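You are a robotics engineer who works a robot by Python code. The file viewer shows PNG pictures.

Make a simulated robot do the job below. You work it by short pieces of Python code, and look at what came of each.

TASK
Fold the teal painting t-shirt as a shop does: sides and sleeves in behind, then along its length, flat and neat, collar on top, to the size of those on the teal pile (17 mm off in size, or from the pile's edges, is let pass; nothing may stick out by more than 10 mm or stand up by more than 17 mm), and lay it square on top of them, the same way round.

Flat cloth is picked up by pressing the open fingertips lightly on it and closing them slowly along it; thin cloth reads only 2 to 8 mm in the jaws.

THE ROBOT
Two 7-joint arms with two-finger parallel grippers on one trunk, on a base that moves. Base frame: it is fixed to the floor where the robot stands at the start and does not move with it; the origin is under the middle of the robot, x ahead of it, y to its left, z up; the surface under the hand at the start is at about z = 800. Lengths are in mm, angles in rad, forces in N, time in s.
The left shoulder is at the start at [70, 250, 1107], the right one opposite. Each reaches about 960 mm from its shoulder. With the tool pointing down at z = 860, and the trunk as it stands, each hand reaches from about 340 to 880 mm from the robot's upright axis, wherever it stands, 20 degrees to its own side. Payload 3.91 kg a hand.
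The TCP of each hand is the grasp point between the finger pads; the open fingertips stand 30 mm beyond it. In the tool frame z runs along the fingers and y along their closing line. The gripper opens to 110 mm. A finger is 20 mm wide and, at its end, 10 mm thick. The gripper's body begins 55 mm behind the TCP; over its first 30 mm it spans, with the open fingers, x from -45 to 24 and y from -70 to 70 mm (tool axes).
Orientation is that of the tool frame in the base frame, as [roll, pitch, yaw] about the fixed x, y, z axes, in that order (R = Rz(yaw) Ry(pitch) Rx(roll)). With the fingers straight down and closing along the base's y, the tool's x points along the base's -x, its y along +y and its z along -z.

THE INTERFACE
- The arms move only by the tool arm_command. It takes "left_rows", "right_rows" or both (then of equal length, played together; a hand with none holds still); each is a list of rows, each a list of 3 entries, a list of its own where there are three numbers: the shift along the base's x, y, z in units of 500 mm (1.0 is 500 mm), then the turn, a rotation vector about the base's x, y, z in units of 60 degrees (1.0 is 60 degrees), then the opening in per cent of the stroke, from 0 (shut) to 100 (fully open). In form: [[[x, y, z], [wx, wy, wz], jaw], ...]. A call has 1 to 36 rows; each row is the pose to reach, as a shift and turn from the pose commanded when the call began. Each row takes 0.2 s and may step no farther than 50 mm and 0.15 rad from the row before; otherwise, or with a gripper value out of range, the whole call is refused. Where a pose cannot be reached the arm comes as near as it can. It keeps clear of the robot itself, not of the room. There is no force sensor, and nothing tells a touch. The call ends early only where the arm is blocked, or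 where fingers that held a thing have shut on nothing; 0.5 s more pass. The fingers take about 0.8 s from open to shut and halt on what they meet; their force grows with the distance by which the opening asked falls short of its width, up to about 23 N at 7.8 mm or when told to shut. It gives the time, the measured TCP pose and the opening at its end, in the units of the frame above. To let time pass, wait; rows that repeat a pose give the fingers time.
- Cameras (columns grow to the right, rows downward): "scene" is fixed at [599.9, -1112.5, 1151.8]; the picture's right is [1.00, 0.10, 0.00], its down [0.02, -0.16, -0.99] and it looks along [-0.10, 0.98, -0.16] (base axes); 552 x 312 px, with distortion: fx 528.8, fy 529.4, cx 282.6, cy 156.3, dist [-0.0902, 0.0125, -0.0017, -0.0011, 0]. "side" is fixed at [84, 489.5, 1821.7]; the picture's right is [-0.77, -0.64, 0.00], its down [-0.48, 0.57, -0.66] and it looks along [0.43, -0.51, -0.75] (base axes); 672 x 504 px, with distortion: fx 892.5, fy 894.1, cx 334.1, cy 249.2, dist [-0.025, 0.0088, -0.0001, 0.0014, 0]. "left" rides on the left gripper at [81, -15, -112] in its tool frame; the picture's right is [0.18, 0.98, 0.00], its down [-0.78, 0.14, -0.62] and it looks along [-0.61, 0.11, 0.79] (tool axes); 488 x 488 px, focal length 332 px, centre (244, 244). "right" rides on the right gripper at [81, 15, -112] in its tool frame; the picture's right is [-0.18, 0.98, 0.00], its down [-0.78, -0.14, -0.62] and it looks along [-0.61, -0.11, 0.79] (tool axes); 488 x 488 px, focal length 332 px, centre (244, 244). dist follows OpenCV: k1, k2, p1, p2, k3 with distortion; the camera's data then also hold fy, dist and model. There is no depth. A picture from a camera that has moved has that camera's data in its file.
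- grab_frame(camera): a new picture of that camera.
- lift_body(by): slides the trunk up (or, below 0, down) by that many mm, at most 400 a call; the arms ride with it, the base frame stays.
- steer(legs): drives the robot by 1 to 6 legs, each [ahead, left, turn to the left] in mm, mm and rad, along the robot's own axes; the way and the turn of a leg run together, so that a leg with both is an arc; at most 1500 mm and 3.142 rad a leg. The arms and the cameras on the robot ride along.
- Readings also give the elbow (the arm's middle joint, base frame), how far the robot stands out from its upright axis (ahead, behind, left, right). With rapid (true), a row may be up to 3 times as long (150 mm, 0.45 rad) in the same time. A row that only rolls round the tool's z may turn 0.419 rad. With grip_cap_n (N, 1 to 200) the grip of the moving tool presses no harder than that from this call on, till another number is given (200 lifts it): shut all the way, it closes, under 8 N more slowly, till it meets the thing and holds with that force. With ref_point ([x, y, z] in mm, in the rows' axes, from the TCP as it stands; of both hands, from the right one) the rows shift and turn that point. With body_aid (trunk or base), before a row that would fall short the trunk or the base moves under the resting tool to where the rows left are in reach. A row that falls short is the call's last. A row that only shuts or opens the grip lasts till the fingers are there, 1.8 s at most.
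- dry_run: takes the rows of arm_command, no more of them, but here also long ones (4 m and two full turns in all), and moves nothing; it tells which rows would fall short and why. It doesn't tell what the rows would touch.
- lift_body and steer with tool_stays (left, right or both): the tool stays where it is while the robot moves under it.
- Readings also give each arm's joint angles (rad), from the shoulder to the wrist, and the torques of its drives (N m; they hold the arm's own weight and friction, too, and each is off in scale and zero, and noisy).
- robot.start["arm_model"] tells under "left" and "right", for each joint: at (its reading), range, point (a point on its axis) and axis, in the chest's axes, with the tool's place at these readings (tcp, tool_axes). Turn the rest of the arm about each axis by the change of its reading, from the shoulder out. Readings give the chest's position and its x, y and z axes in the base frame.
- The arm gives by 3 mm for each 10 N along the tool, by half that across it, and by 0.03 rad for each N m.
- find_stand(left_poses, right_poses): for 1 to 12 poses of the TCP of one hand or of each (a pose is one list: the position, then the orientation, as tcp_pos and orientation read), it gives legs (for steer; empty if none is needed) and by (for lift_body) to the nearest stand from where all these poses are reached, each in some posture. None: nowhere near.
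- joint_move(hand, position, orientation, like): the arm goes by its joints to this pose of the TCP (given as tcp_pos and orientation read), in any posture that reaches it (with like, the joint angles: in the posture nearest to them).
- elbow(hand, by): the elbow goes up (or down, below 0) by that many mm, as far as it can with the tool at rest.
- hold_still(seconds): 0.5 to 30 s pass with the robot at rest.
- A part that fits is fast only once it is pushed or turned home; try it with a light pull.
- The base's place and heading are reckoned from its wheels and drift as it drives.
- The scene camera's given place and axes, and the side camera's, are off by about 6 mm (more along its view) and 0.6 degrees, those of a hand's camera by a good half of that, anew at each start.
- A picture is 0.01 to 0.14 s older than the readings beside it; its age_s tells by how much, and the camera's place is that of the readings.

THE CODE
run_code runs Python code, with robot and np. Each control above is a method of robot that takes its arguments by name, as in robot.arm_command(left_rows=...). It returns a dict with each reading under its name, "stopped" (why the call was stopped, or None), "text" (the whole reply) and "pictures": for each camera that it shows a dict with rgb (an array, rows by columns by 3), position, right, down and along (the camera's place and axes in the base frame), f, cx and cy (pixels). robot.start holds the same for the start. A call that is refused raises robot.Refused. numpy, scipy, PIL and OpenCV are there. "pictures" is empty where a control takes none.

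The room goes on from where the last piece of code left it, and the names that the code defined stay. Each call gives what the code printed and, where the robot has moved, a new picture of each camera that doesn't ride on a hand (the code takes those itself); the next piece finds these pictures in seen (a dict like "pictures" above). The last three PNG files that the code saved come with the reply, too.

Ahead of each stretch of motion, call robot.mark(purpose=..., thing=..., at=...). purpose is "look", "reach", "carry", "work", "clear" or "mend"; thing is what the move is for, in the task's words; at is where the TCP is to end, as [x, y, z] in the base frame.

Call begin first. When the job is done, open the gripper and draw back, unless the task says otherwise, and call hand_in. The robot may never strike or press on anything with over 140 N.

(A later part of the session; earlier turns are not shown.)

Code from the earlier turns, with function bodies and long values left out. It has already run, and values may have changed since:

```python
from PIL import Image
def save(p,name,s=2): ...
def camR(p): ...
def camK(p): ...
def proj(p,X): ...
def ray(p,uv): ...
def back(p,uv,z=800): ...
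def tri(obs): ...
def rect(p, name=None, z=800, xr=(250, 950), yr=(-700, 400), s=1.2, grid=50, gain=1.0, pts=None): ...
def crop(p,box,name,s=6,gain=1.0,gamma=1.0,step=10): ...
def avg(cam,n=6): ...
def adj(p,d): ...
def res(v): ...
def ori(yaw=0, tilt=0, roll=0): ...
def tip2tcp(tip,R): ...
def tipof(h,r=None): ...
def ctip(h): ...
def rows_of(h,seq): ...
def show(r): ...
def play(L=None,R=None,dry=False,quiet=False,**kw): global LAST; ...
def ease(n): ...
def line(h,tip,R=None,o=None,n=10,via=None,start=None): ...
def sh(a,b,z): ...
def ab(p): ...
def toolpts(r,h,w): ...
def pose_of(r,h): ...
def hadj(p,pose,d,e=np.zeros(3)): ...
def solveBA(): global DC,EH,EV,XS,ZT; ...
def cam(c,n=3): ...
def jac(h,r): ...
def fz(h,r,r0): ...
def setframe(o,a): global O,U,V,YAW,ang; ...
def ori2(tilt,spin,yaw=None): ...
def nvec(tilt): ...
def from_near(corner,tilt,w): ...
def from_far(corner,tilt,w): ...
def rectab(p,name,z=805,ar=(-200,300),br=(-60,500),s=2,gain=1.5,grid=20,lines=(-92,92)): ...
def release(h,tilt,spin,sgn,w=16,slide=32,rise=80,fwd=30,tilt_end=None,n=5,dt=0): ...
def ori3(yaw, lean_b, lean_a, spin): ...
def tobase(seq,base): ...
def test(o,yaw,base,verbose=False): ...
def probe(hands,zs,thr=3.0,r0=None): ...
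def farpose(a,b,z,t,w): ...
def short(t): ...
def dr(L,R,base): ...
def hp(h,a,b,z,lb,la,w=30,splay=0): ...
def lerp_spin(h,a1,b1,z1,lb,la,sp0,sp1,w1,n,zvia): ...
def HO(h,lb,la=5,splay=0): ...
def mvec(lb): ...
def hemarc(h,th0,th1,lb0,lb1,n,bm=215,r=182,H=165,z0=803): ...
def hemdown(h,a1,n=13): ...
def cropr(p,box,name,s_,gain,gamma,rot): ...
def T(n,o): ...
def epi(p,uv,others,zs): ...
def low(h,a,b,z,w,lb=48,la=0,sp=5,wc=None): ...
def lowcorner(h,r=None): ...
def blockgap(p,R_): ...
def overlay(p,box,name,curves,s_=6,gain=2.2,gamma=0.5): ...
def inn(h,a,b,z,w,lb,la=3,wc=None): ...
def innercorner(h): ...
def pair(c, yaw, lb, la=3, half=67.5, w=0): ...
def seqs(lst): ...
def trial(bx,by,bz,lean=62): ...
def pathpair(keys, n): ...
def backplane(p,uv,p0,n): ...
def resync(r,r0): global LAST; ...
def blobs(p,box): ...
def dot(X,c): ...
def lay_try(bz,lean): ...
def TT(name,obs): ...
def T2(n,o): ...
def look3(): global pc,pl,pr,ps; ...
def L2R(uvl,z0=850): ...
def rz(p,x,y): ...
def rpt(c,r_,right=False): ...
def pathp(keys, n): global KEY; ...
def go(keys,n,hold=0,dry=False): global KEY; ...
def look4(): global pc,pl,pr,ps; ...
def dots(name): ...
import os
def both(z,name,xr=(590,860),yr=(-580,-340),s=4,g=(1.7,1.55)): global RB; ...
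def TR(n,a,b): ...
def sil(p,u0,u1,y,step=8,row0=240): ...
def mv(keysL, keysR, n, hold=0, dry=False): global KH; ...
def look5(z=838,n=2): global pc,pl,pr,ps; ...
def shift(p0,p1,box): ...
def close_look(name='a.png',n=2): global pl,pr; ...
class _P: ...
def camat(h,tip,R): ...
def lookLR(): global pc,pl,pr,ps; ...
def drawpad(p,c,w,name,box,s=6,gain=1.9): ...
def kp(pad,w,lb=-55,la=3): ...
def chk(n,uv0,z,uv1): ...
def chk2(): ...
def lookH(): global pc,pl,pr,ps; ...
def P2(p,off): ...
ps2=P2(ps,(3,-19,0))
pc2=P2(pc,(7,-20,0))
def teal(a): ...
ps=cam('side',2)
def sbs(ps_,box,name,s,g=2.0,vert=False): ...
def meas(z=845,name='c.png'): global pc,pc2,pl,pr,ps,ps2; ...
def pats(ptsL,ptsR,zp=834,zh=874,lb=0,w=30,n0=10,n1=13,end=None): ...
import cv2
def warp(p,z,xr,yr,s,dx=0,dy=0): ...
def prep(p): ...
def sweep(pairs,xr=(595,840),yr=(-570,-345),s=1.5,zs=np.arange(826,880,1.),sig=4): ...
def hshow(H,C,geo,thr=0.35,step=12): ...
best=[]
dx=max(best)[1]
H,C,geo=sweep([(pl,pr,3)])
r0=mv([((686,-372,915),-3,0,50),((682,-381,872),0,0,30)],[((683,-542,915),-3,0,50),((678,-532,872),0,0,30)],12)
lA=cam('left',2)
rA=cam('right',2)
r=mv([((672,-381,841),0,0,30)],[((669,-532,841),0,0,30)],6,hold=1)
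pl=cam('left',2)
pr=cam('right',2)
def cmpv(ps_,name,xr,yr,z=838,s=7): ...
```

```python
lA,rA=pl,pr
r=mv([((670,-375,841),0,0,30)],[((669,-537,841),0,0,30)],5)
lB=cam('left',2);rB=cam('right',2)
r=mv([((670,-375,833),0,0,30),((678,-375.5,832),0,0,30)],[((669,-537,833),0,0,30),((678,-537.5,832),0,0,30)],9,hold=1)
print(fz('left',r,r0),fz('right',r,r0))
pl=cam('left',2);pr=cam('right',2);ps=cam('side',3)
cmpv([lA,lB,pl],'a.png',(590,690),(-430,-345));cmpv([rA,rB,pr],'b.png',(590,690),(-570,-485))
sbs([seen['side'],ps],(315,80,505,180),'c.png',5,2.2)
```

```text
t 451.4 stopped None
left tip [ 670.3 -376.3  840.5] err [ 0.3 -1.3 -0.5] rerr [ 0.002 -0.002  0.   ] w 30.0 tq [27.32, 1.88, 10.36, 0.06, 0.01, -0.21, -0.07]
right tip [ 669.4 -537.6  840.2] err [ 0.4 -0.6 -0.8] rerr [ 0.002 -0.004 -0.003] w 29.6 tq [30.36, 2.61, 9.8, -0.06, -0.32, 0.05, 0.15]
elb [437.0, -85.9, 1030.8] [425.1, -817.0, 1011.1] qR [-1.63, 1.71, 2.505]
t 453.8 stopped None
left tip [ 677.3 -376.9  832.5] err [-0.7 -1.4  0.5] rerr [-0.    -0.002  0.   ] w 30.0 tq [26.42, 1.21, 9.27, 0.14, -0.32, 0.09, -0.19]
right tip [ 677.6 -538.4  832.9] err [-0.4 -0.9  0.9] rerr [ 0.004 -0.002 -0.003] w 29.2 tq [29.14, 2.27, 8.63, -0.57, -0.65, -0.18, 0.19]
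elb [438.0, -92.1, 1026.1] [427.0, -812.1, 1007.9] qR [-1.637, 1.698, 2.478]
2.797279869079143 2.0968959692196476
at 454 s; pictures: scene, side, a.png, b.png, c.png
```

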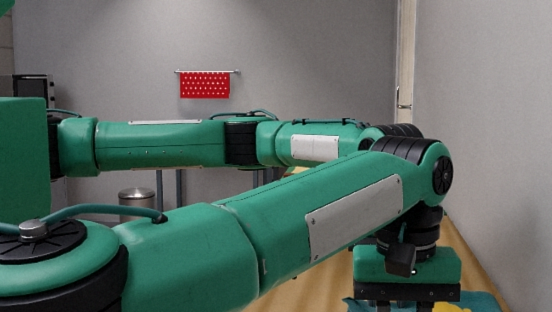

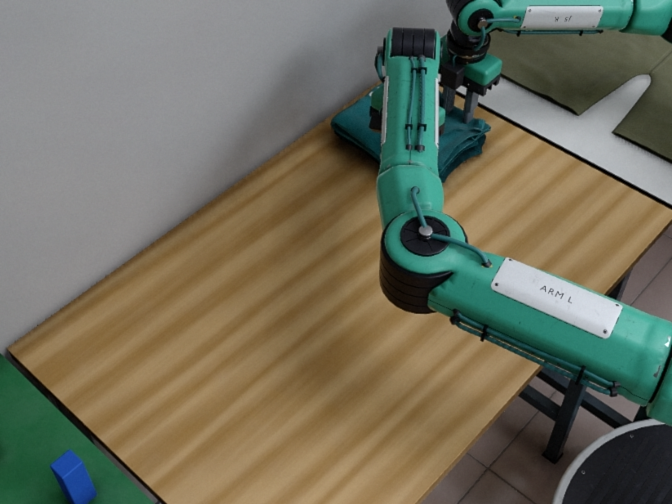

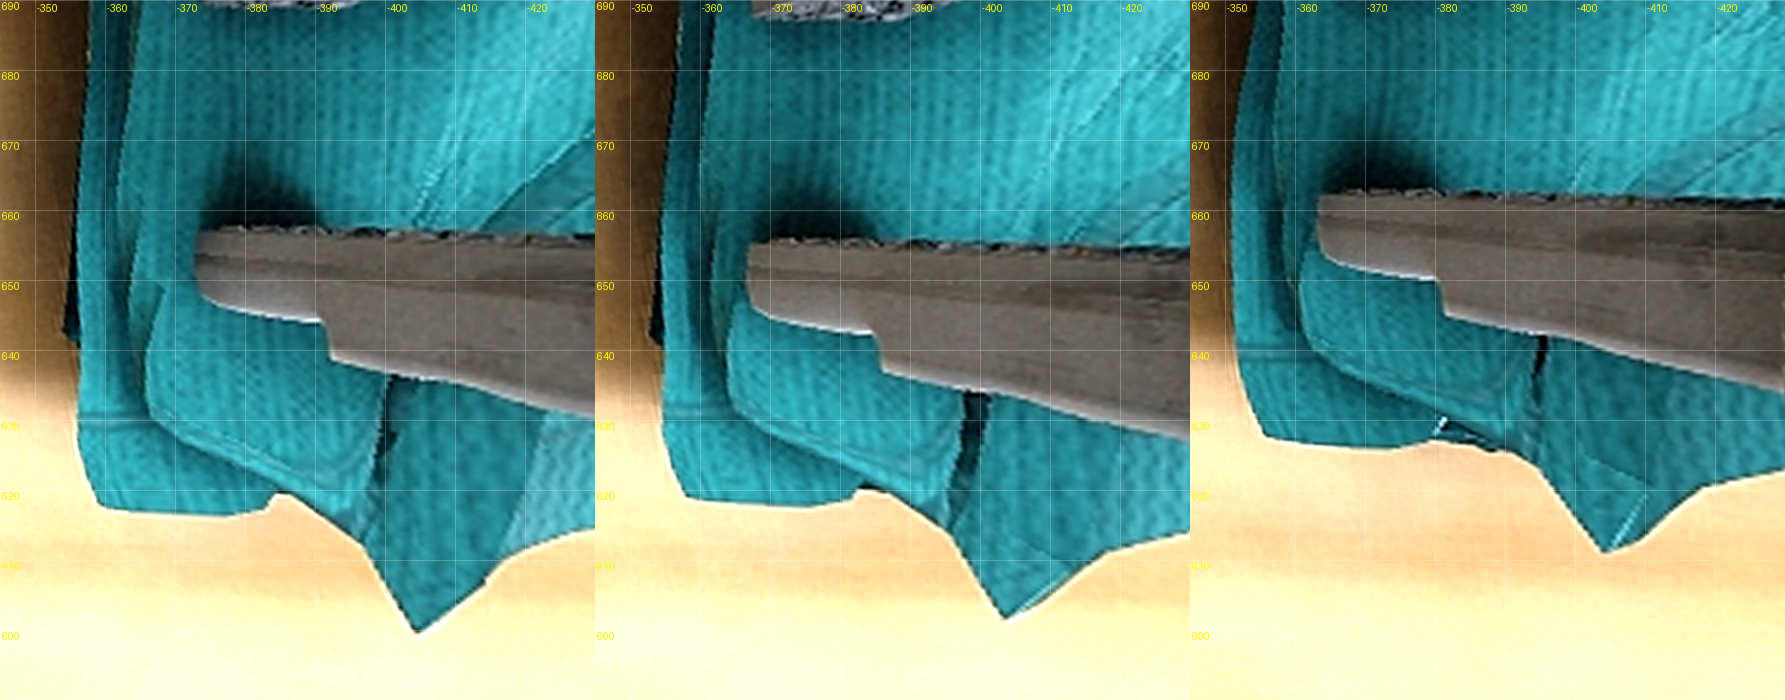

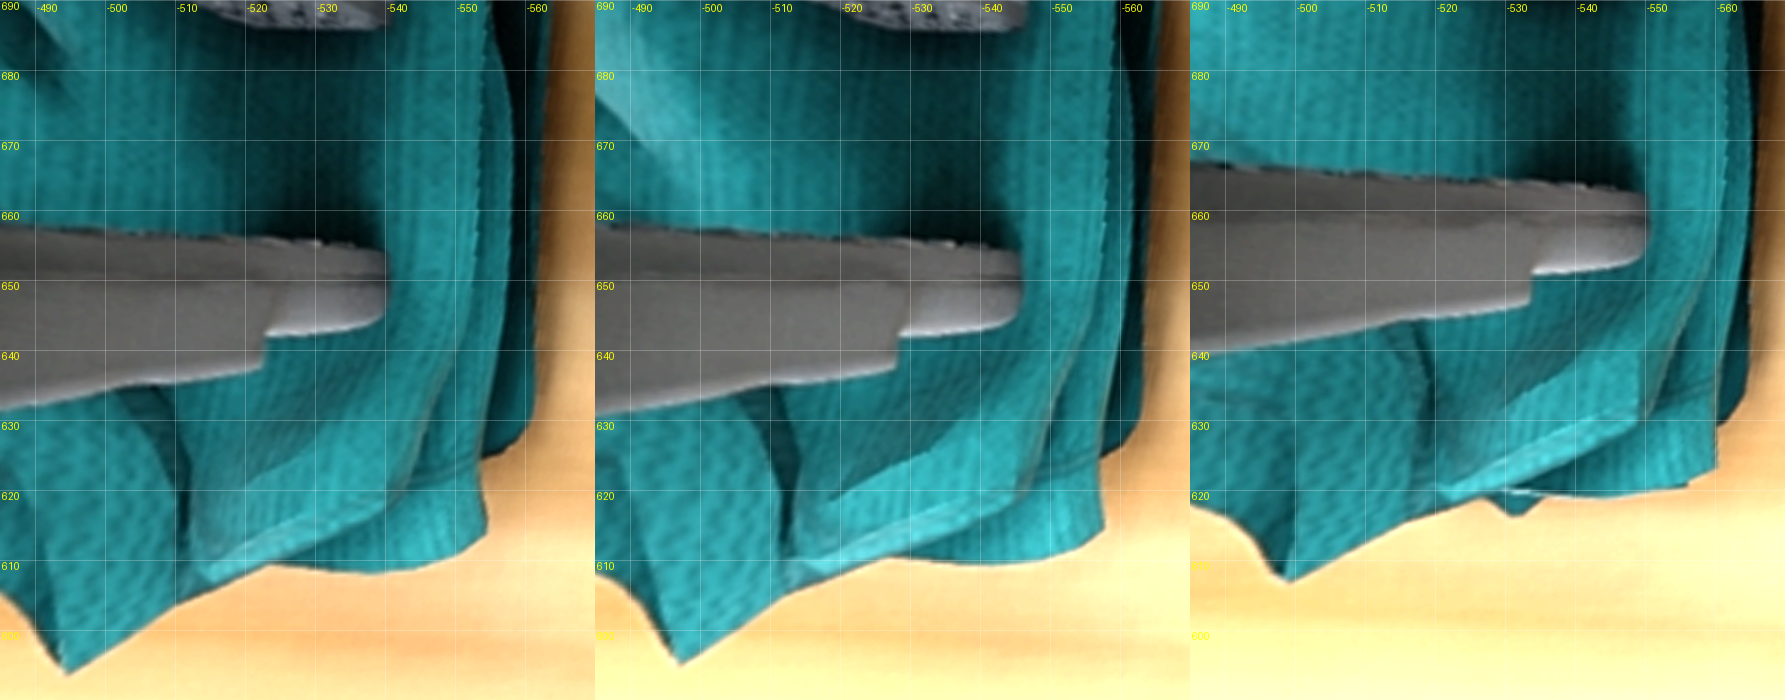

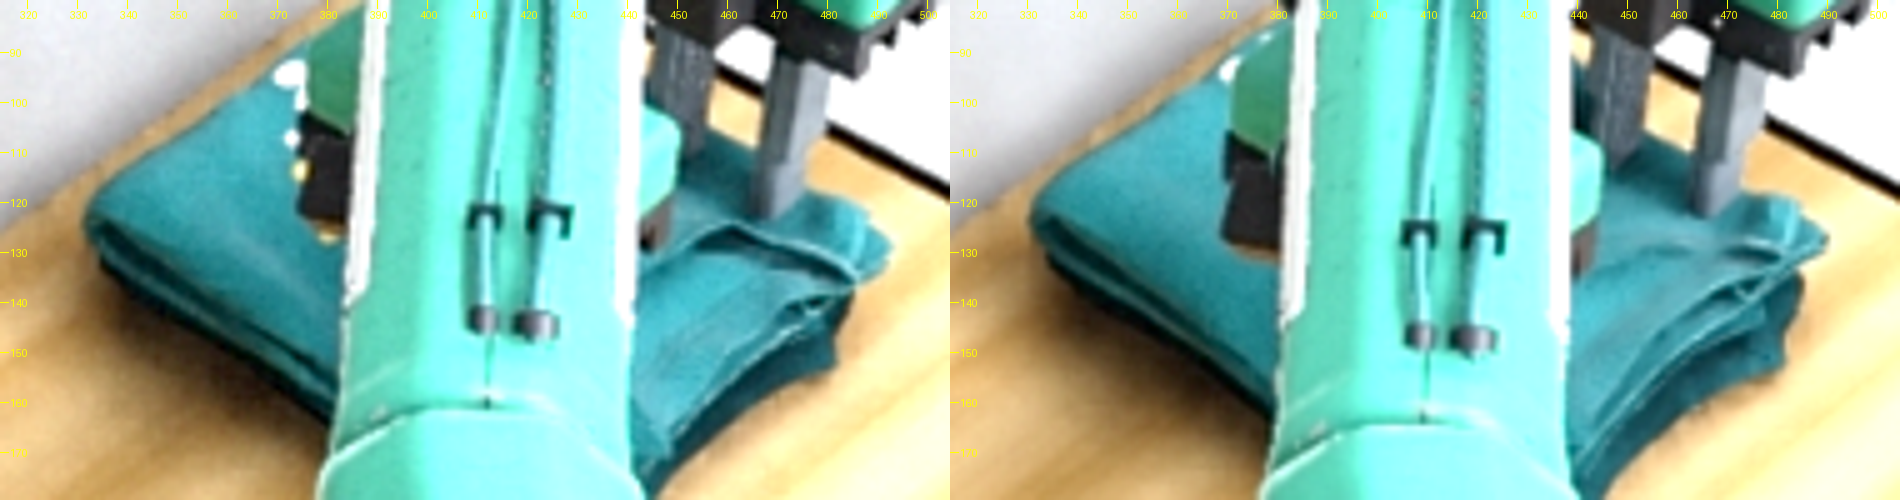

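```python
r=mv([((680,-381,832),0,0,30)],[((681,-531.5,832),0,0,30)],5)
robot.mark(purpose="clear",thing="teal painting t-shirt",at=[720,-345,1025])
r=mv([((680,-381,868),0,0,30),((700,-366,935),-4,0,70),((722,-345,995),-6,0,105)],[((681,-531.5,868),0,0,30),((700,-548,935),-4,0,70),((720,-570,995),-6,0,105)],16,hold=3)
meas()
crop(ps,(300,40,510,200),'a.png',6,1.8,0.8)
H,C,geo=sweep([(pl,pr,3)]);hshow(H,C,geo,0.3)
```

```text
t 454.9 stopped None
left tip [ 679.8 -381.4  832.6] err [-0.2 -0.4  0.6] rerr [ 0.002 -0.002  0.   ] w 30.0 tq [26.78, -0.16, 9.41, 0.71, 0.02, 0.23, -0.07]
right tip [ 679.6 -532.9  832.6] err [-1.4 -1.4  0.6] rerr [-0.    -0.002 -0.003] w 29.2 tq [29.31, 1.06, 8.68, -0.39, -0.47, -0.54, 0.2]
elb [439.0, -96.9, 1026.0] [429.0, -805.9, 1008.0] qR [-1.641, 1.7, 2.478]
t 459.0 stopped None
left tip [ 721.6 -346.5  994.5] err [-0.4 -1.5 -0.5] rerr [ 0.     0.    -0.004] w 105.5 tq [27.63, 1.4, 8.27, -0.25, -0.19, 0.04, -0.11]
right tip [ 719.5 -571.3  994. ] err [-0.5 -1.3 -1. ] rerr [ 0.002 -0.003  0.   ] w 105.5 tq [31.12, 1.64, 8.62, -0.51, -0.4, -0.32, 0.2]
elb [428.9, -107.8, 1111.9] [424.1, -796.9, 1091.1] qR [-1.614, 1.833, 2.321]
[(609, 840.8), (620, 845.8), (631, 850.7), (642, 854.0), (654, 854.4), (665, 853.2), (676, 853.6), (687, 853.9), (698, 854.2), (709, 854.5), (720, 857.8), (731, 858.1), (742, 856.9), (753, 857.2), (765, 855.9), (776, 856.2), (787, 855.0), (798, 853.7), (809, 852.5), (821, 848.2)]
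     -364 -376 -388 -400 -412 -424 -436 -448 -460 -472 -484 -496 -508 -520 -532 -544
 824    .   28    .   43    .    .    .    .    .   36   37    .    .    .    .    .
 812    .    .    .    .    .    .   50   49   50   52   51   55    .    .    .    .
 800    .    .    .    .    .    .   49   48   50   52   51   52    .   30    .    .
 788    .    .    .    .   51   50   48   47   47   51   50   51    .    .    .    .
 776    .    .    .    .   51   52   48   47   46   49   50   52   52   53   41    .
 764    .    .    .    .   53   53   49   47   46   49   51   55    .   53    .   29
 752    .    .    .    .   53   53   49   47    .   49   54   54   53    .    .    .
 740    .    .   51    .   54   53   49   48   48   49   42   53   53   54    .    .
 728    .   38    .    .   53   53   49   48   48   49   53   53   52    .    .    .
 716    .    .    .    .   52   50   49   62    .   38   52   52    .    .    .    .
 704    .    .   48    .   51    .    .   63    .   53   52   52   37    .    .    .
 692    .    .    .    .    .    .    .   51   51    .   48    .    .    .    .    .
 680   32   31   55   55    .   50   52   52   50   49   47    .   64   48   49   32
 668    .   29   55   55    .   50   50   47   44    .    .    .    .    .    .    .
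 656   26    .    .   54    .    .   48   48   46    .    .   55   56    .    .    .
 644    .    .    .    .    .    .   40   53    .    .    .    .    .    .    .   33
 632    .    .   54   48    .    .    .    .    .    .    .    .    .    .    .    .
 620    .    .    .    .    .    .    .    .    .    .    .    .   32    .    .    .
 608    .    .    .    .    .    .    .    .    .    .    .    .    .    .    .    .
at 459 s; pictures: scene, side, c.png, b.png, a.png
```

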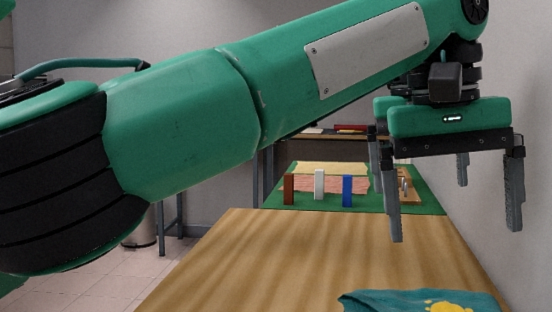

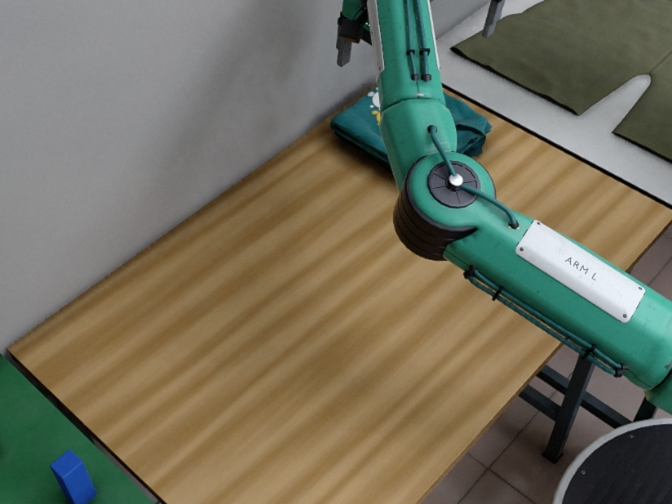

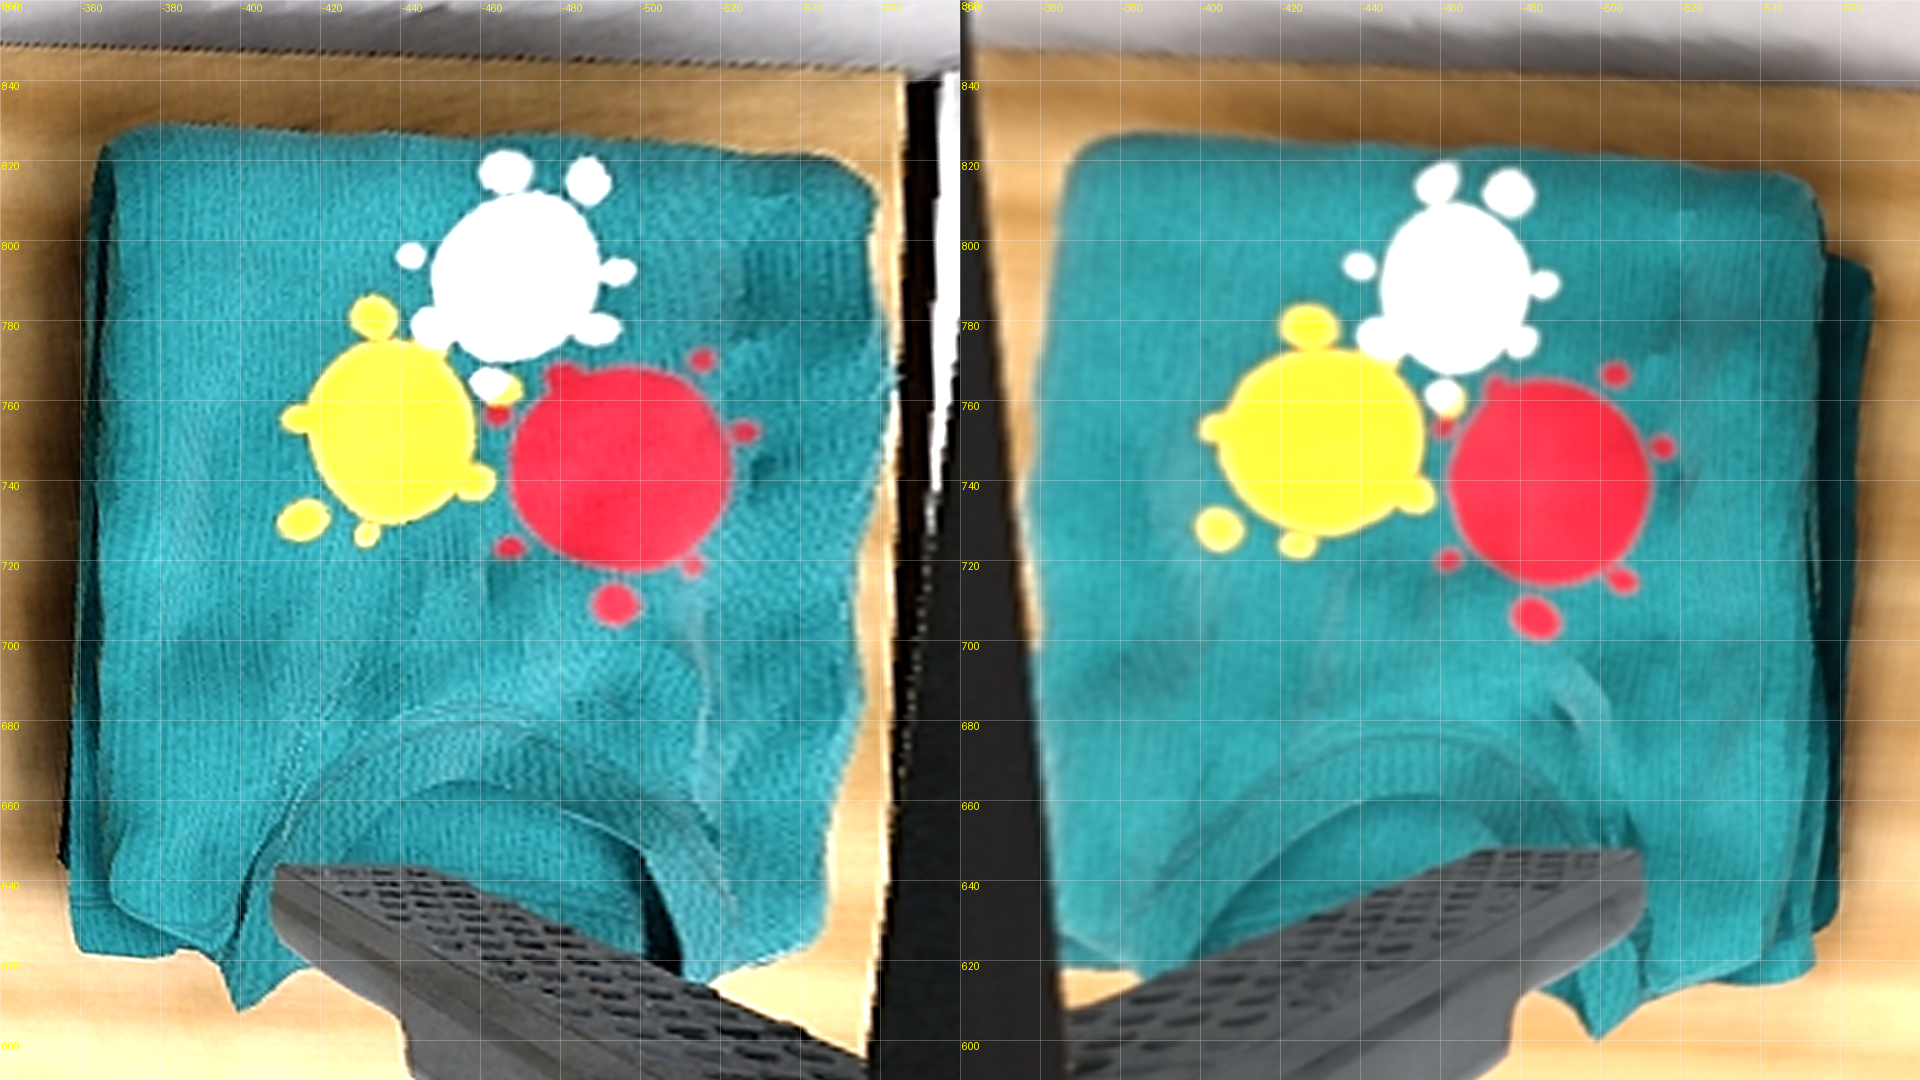

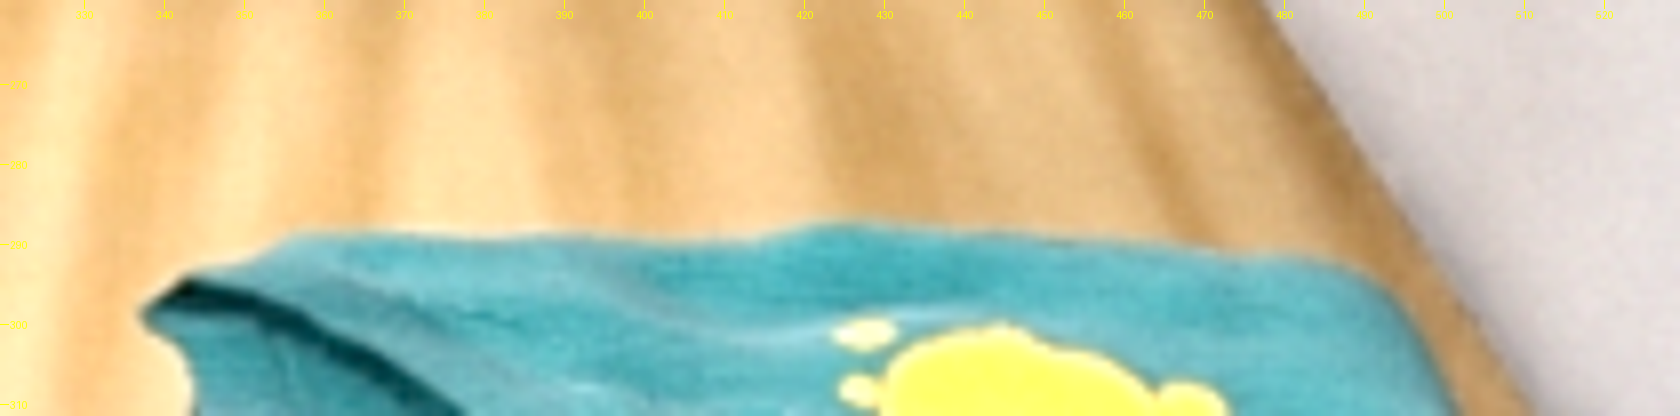

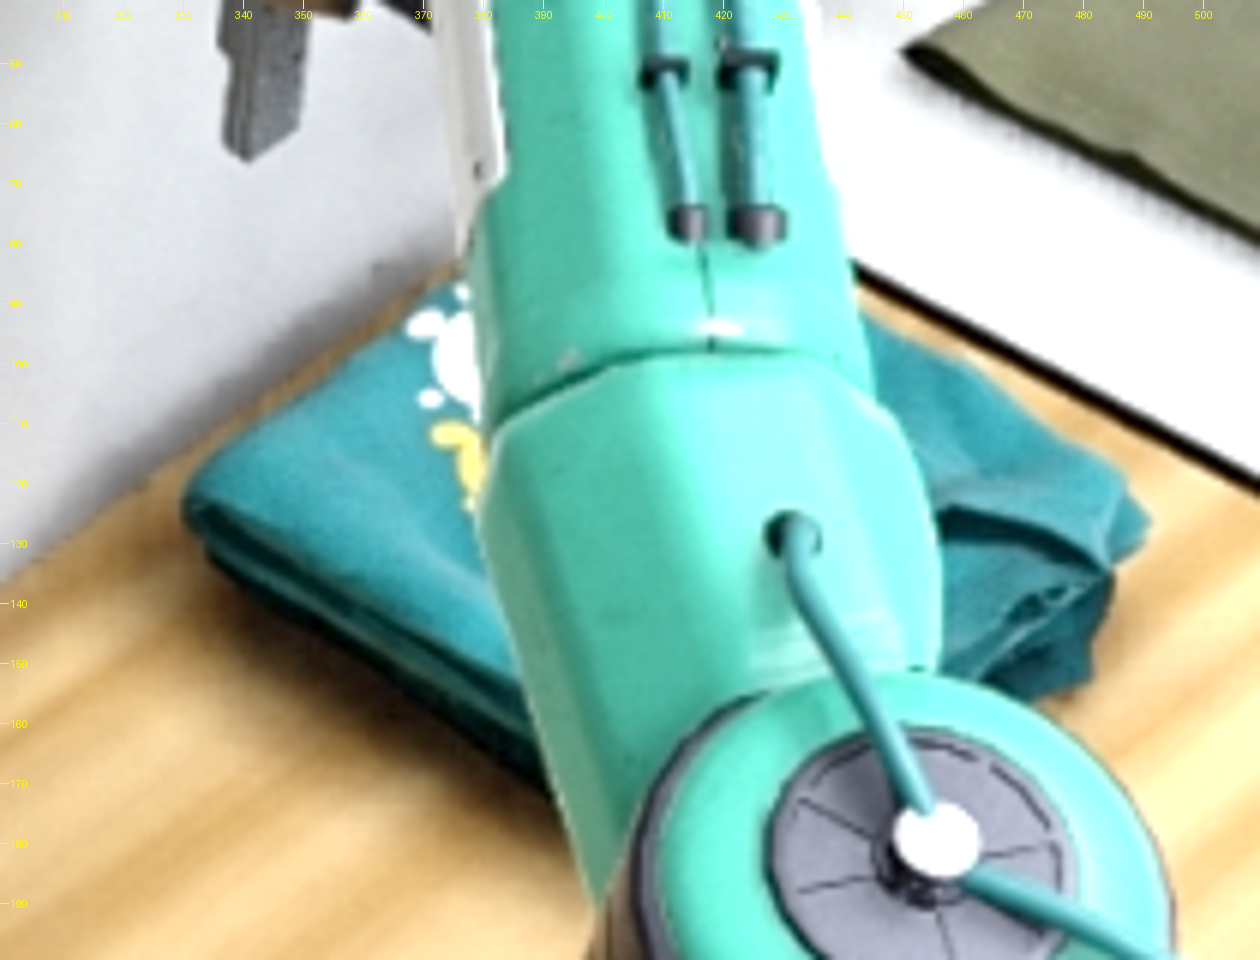

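```python
z,xr,yr,s,w=RB
def uvof(p,a,off=0):return proj(p,np.array([xr[1]-a[1]/s,yr[1]-(a[0]-off)/s,z]))
T2('L tip',[(pl,uvof(pl,(240,1011))),(pc2,(337,298.5))])
T2('R tip',[(pr,uvof(pr,(1597,1039),w)),(ps2,(483,135))])
T2('R hem',[(pr,uvof(pr,(1815,968),w)),(ps2,(491.5,126.5))])
T2('R sh',[(pr,uvof(pr,(1762,955),w)),(ps2,(486.5,120))])
TR('R sh2',(815,940),(1762,955));TR('L sh',(115,905),(1058,930));TR('L neck',(222,950),(1140,975));TR('R neck',(705,985),(1650,992))
u50=np.array([np.cos(np.radians(50)),0,np.sin(np.radians(50))]);ax50=np.array([-u50[2],0,u50[0]])
def k50(pad,w,la=7):return (np.array(pad,float)+w/2*u50,-50,la,w)
mv([((650,-380,950),-25,4,60),k50((590,-400,846),36)],[((648,-530,950),-25,4,60),k50((586,-502,846),36)],20,dry=True)
PLb,PRb=pl,pr
```

```text
L tip [ 606.4 -398.9  847.2] [[-1.8, -0.2], [1.0, 0.3]]
R tip [ 603.9 -498.3  846.4] [[-4.1, 2.3], [2.3, 0.3]]
R hem [ 616.3 -546.1  826.5] [[-3.4, 2.3], [1.9, 0.2]]
R sh [ 623.3 -537.9  842.1] [[-3.5, 2.3], [1.9, 0.3]]
R sh2 [ 623.7 -541.6  847.6] [[-1.7, 0.2], [-2.4, 0.2]]
L sh [ 631.2 -367.9  847.8] [[-4.0, -0.2], [-2.8, -0.2]]
L neck [ 621.1 -392.4  852.3] [[-3.8, -0.1], [-3.0, -0.2]]
R neck [ 613.6 -514.   847.8] [[-0.9, 0.1], [-1.1, 0.0]]
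NOT MOVED every row is in reach
at 459 s; pictures: scene, side
```

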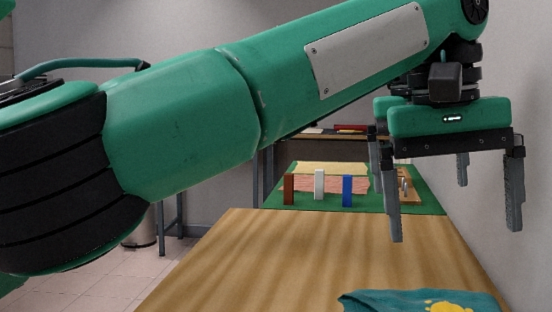

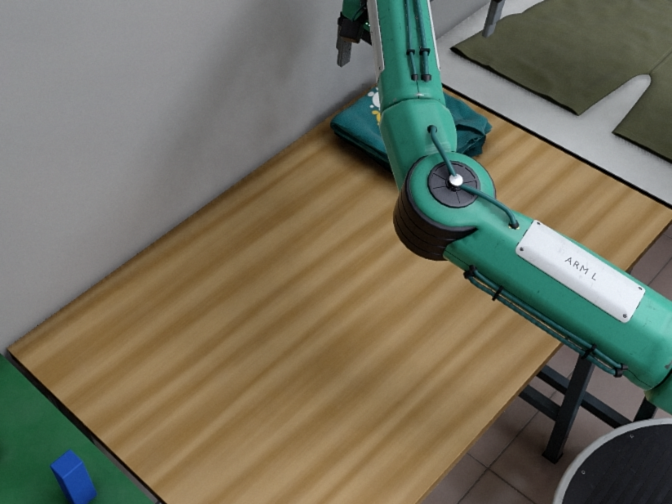

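```python
robot.mark(purpose="reach",thing="teal painting t-shirt, collar tips",at=[595,-397,866])
r=mv([((640,-378,945),-28,4,60),k50((588,-399,856),38),k50((596,-399,846),36)],[((638,-530,945),-28,4,60),k50((584,-502,855),38),k50((592,-502,845),36)],20,hold=1)
pl=cam('left',3);pr=cam('right',3);ps=cam('side',2)
def drawpad2(p,h,name,box,s=6,gain=1.8):
    crop(p,box,name,s,gain,0.8)
sbs([pl],(130,110,330,290),'a.png',6,1.8);sbs([pr],(150,100,350,280),'b.png',6,1.7)
print(np.round(proj(pl,np.array([606.4,-399,847])),1),np.round(proj(pr,np.array([603,-499,846.4])),1))
print(np.round(proj(pl,np.array([618,-399,836])),1),np.round(proj(pr,np.array([614,-499,836])),1))
```

```text
t 463.7 stopped None
left tip [ 607.5 -400.   859.4] err [-0.  -1.  -0.3] rerr [-0.001  0.001 -0.001] w 37.4 tq [21.4, 1.12, 10.83, -0.69, -0.77, 0.12, -0.25]
right tip [ 602.8 -502.9  858.5] err [-0.7 -0.9 -0.3] rerr [ 0.006  0.002 -0.004] w 37.4 tq [23.62, 2.91, 9.77, 0.93, -0.99, -0.51, 0.12]
elb [408.0, -1.9, 1026.9] [382.0, -891.1, 949.0] qR [-2.524, 1.492, 2.991]
[221.6 190.2] [255.4 190.6]
[222.  172.4] [255.7 173.8]
at 464 s; pictures: scene, side, a.png, b.png
```

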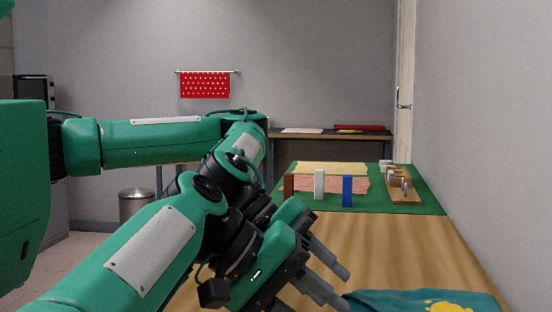

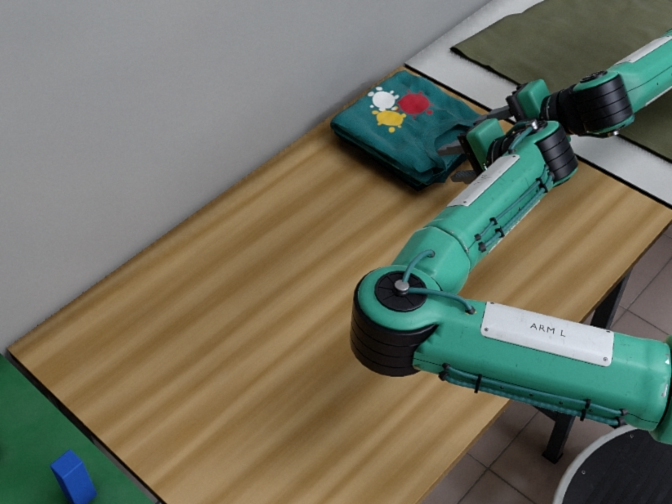

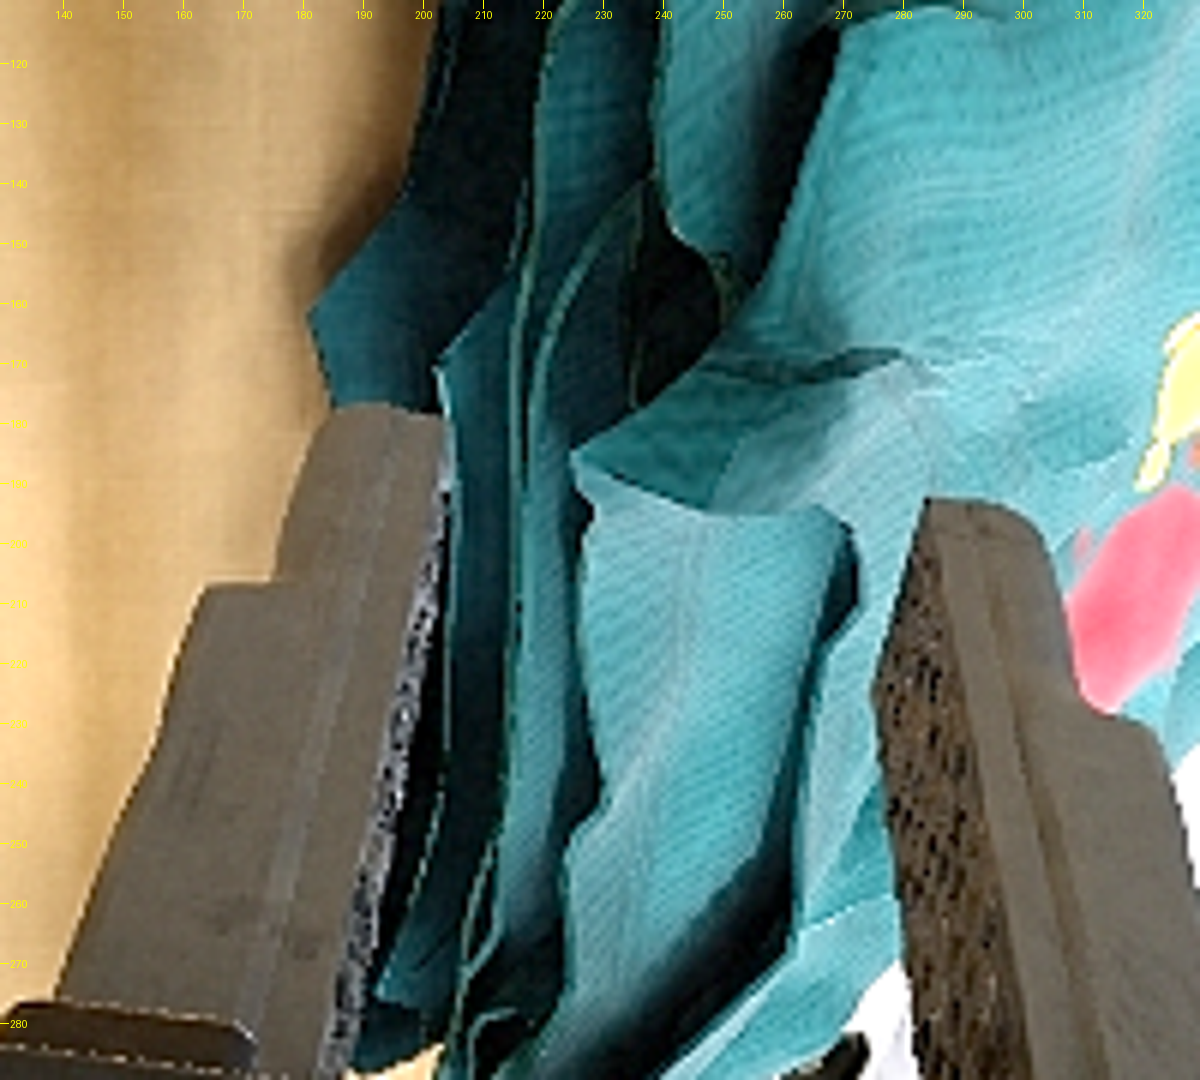

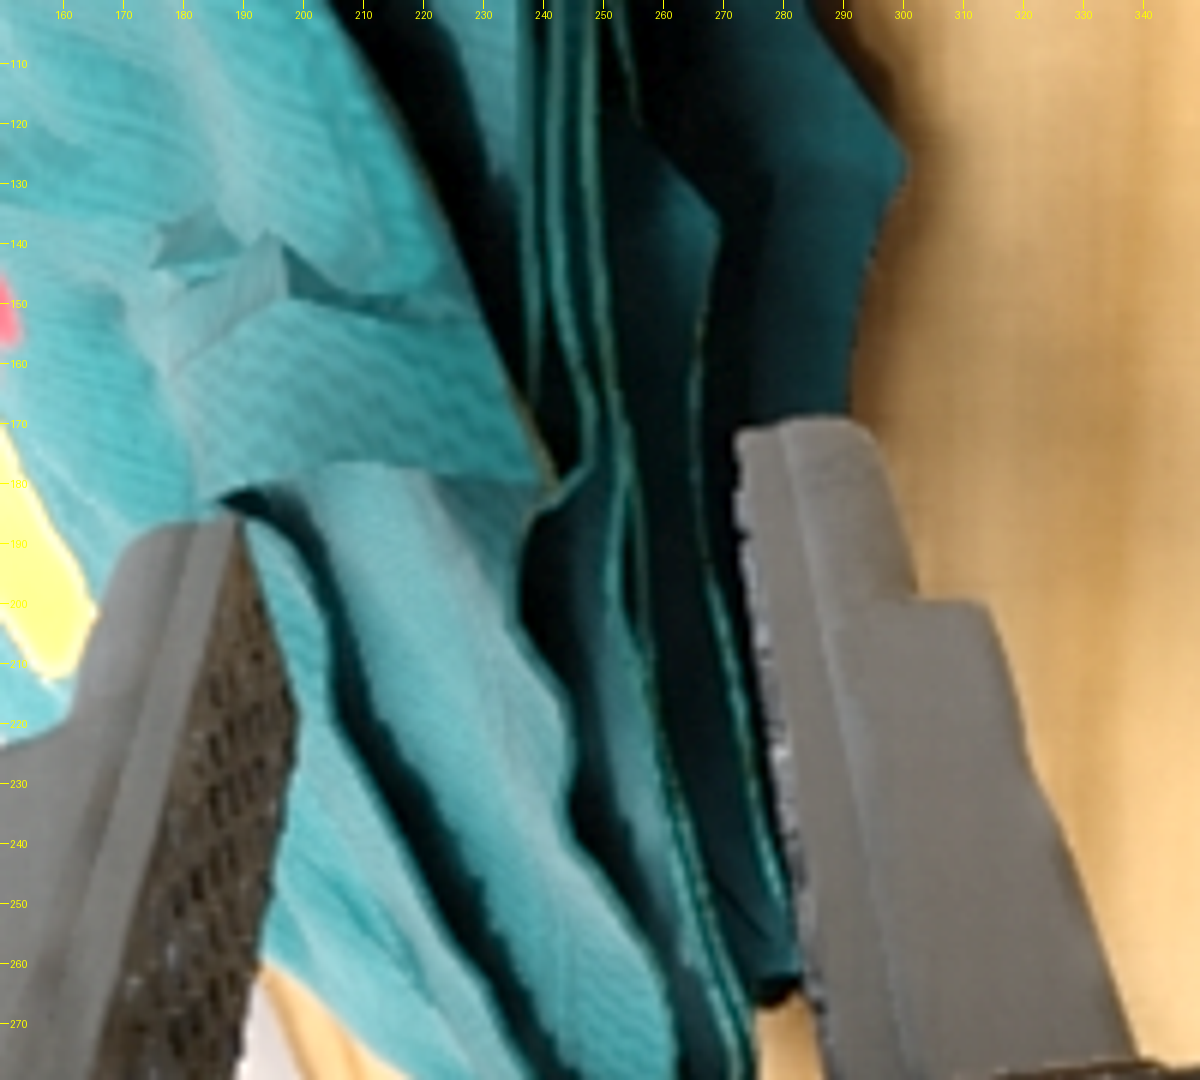

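```python
uL=proj(PLb,np.array([860-1011/4,-340-240/4,845]));uR=proj(PRb,np.array([860-1039/4,-340-(1597-960)/4,845]))
T2('L tip',[(PLb,uL),(pl,(225,185.5))]);T2('R tip',[(PRb,uR),(pr,(242,181))])
for n,p,uv,xs in (('L hem bottom',pl,(216,180),(615,619)),('L hem top',pl,(236,175),(617,621)),('R hem bottom',pr,(253,172),(612,616)),('R hem top',pr,(238,160),(612,616)),('R neck',pr,(236,200),(608,612)),('L neck',pl,(228,197),(612,616))):
    print(n,[backplane(p,uv,[x,0,0],np.array([1.,0,0])).round(0).tolist() for x in xs])
print('pile tips',[back(pl,(202,171),z).round(0).tolist() for z in (820,824)],[back(pr,(269,137),z).round(0).tolist() for z in (820,824)])
```

```text
L tip [ 608.4 -397.9  847.3] [[0.4, -1.0], [0.0, 1.9]]
R tip [ 603.6 -505.9  853.2] [[-0.9, -2.4], [-0.1, 4.7]]
L hem bottom [[615.0, -403.0, 835.0], [619.0, -407.0, 832.0]]
L hem top [[617.0, -394.0, 846.0], [621.0, -398.0, 843.0]]
R hem bottom [[612.0, -503.0, 839.0], [616.0, -499.0, 836.0]]
R hem top [[612.0, -514.0, 846.0], [616.0, -511.0, 844.0]]
R neck [[608.0, -497.0, 856.0], [612.0, -493.0, 853.0]]
L neck [[612.0, -406.0, 847.0], [616.0, -410.0, 844.0]]
pile tips [[619.0, -408.0, 820.0], [615.0, -404.0, 824.0]] [[618.0, -512.0, 820.0], [613.0, -515.0, 824.0]]
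at 464 s; pictures: none, as the robot has not moved
```

```python
r=mv([k50((615,-398,839.5),36)],[k50((612,-503,843),36)],6)
r=mv([k50((617.5,-398,846.5),20),((620.5,-398,851),-50,7,0)],[k50((614.5,-503,849.5),20),((617,-503,853.5),-50,7,0)],8,hold=3)
lookLR()
```

```text
t 465.3 stopped None
left tip [ 625.8 -398.7  853. ] err [-0.7 -0.7 -0.2] rerr [-0.001  0.001 -0.001] w 37.4 tq [22.25, 1.26, 11.83, 0.69, -0.8, 0.13, -0.21]
right tip [ 623.2 -503.6  856.3] err [-0.3 -0.6 -0.5] rerr [ 0.006  0.002 -0.004] w 37.4 tq [23.44, 2.59, 10.01, 1.78, -0.98, -0.42, 0.19]
elb [408.1, -3.1, 1023.1] [381.1, -885.0, 931.0] qR [-2.545, 1.478, 2.918]
t 468.1 stopped None
left tip [ 620.9 -398.9  850.9] err [ 0.4 -0.9 -0.1] rerr [ 0.     0.001 -0.001] w 2.2 tq [21.97, 0.07, 10.93, 0.09, -0.77, 0.02, -0.21]
right tip [ 616.4 -503.5  853.2] err [-0.6 -0.5 -0.3] rerr [-0.    -0.    -0.006] w 2.2 tq [24.16, 2.19, 10.01, 1.29, -0.95, -0.49, 0.1]
elb [408.1, -2.0, 1021.0] [381.2, -885.9, 928.0] qR [-2.559, 1.496, 2.927]
at 468 s; pictures: scene, side, c.png, a.png
```

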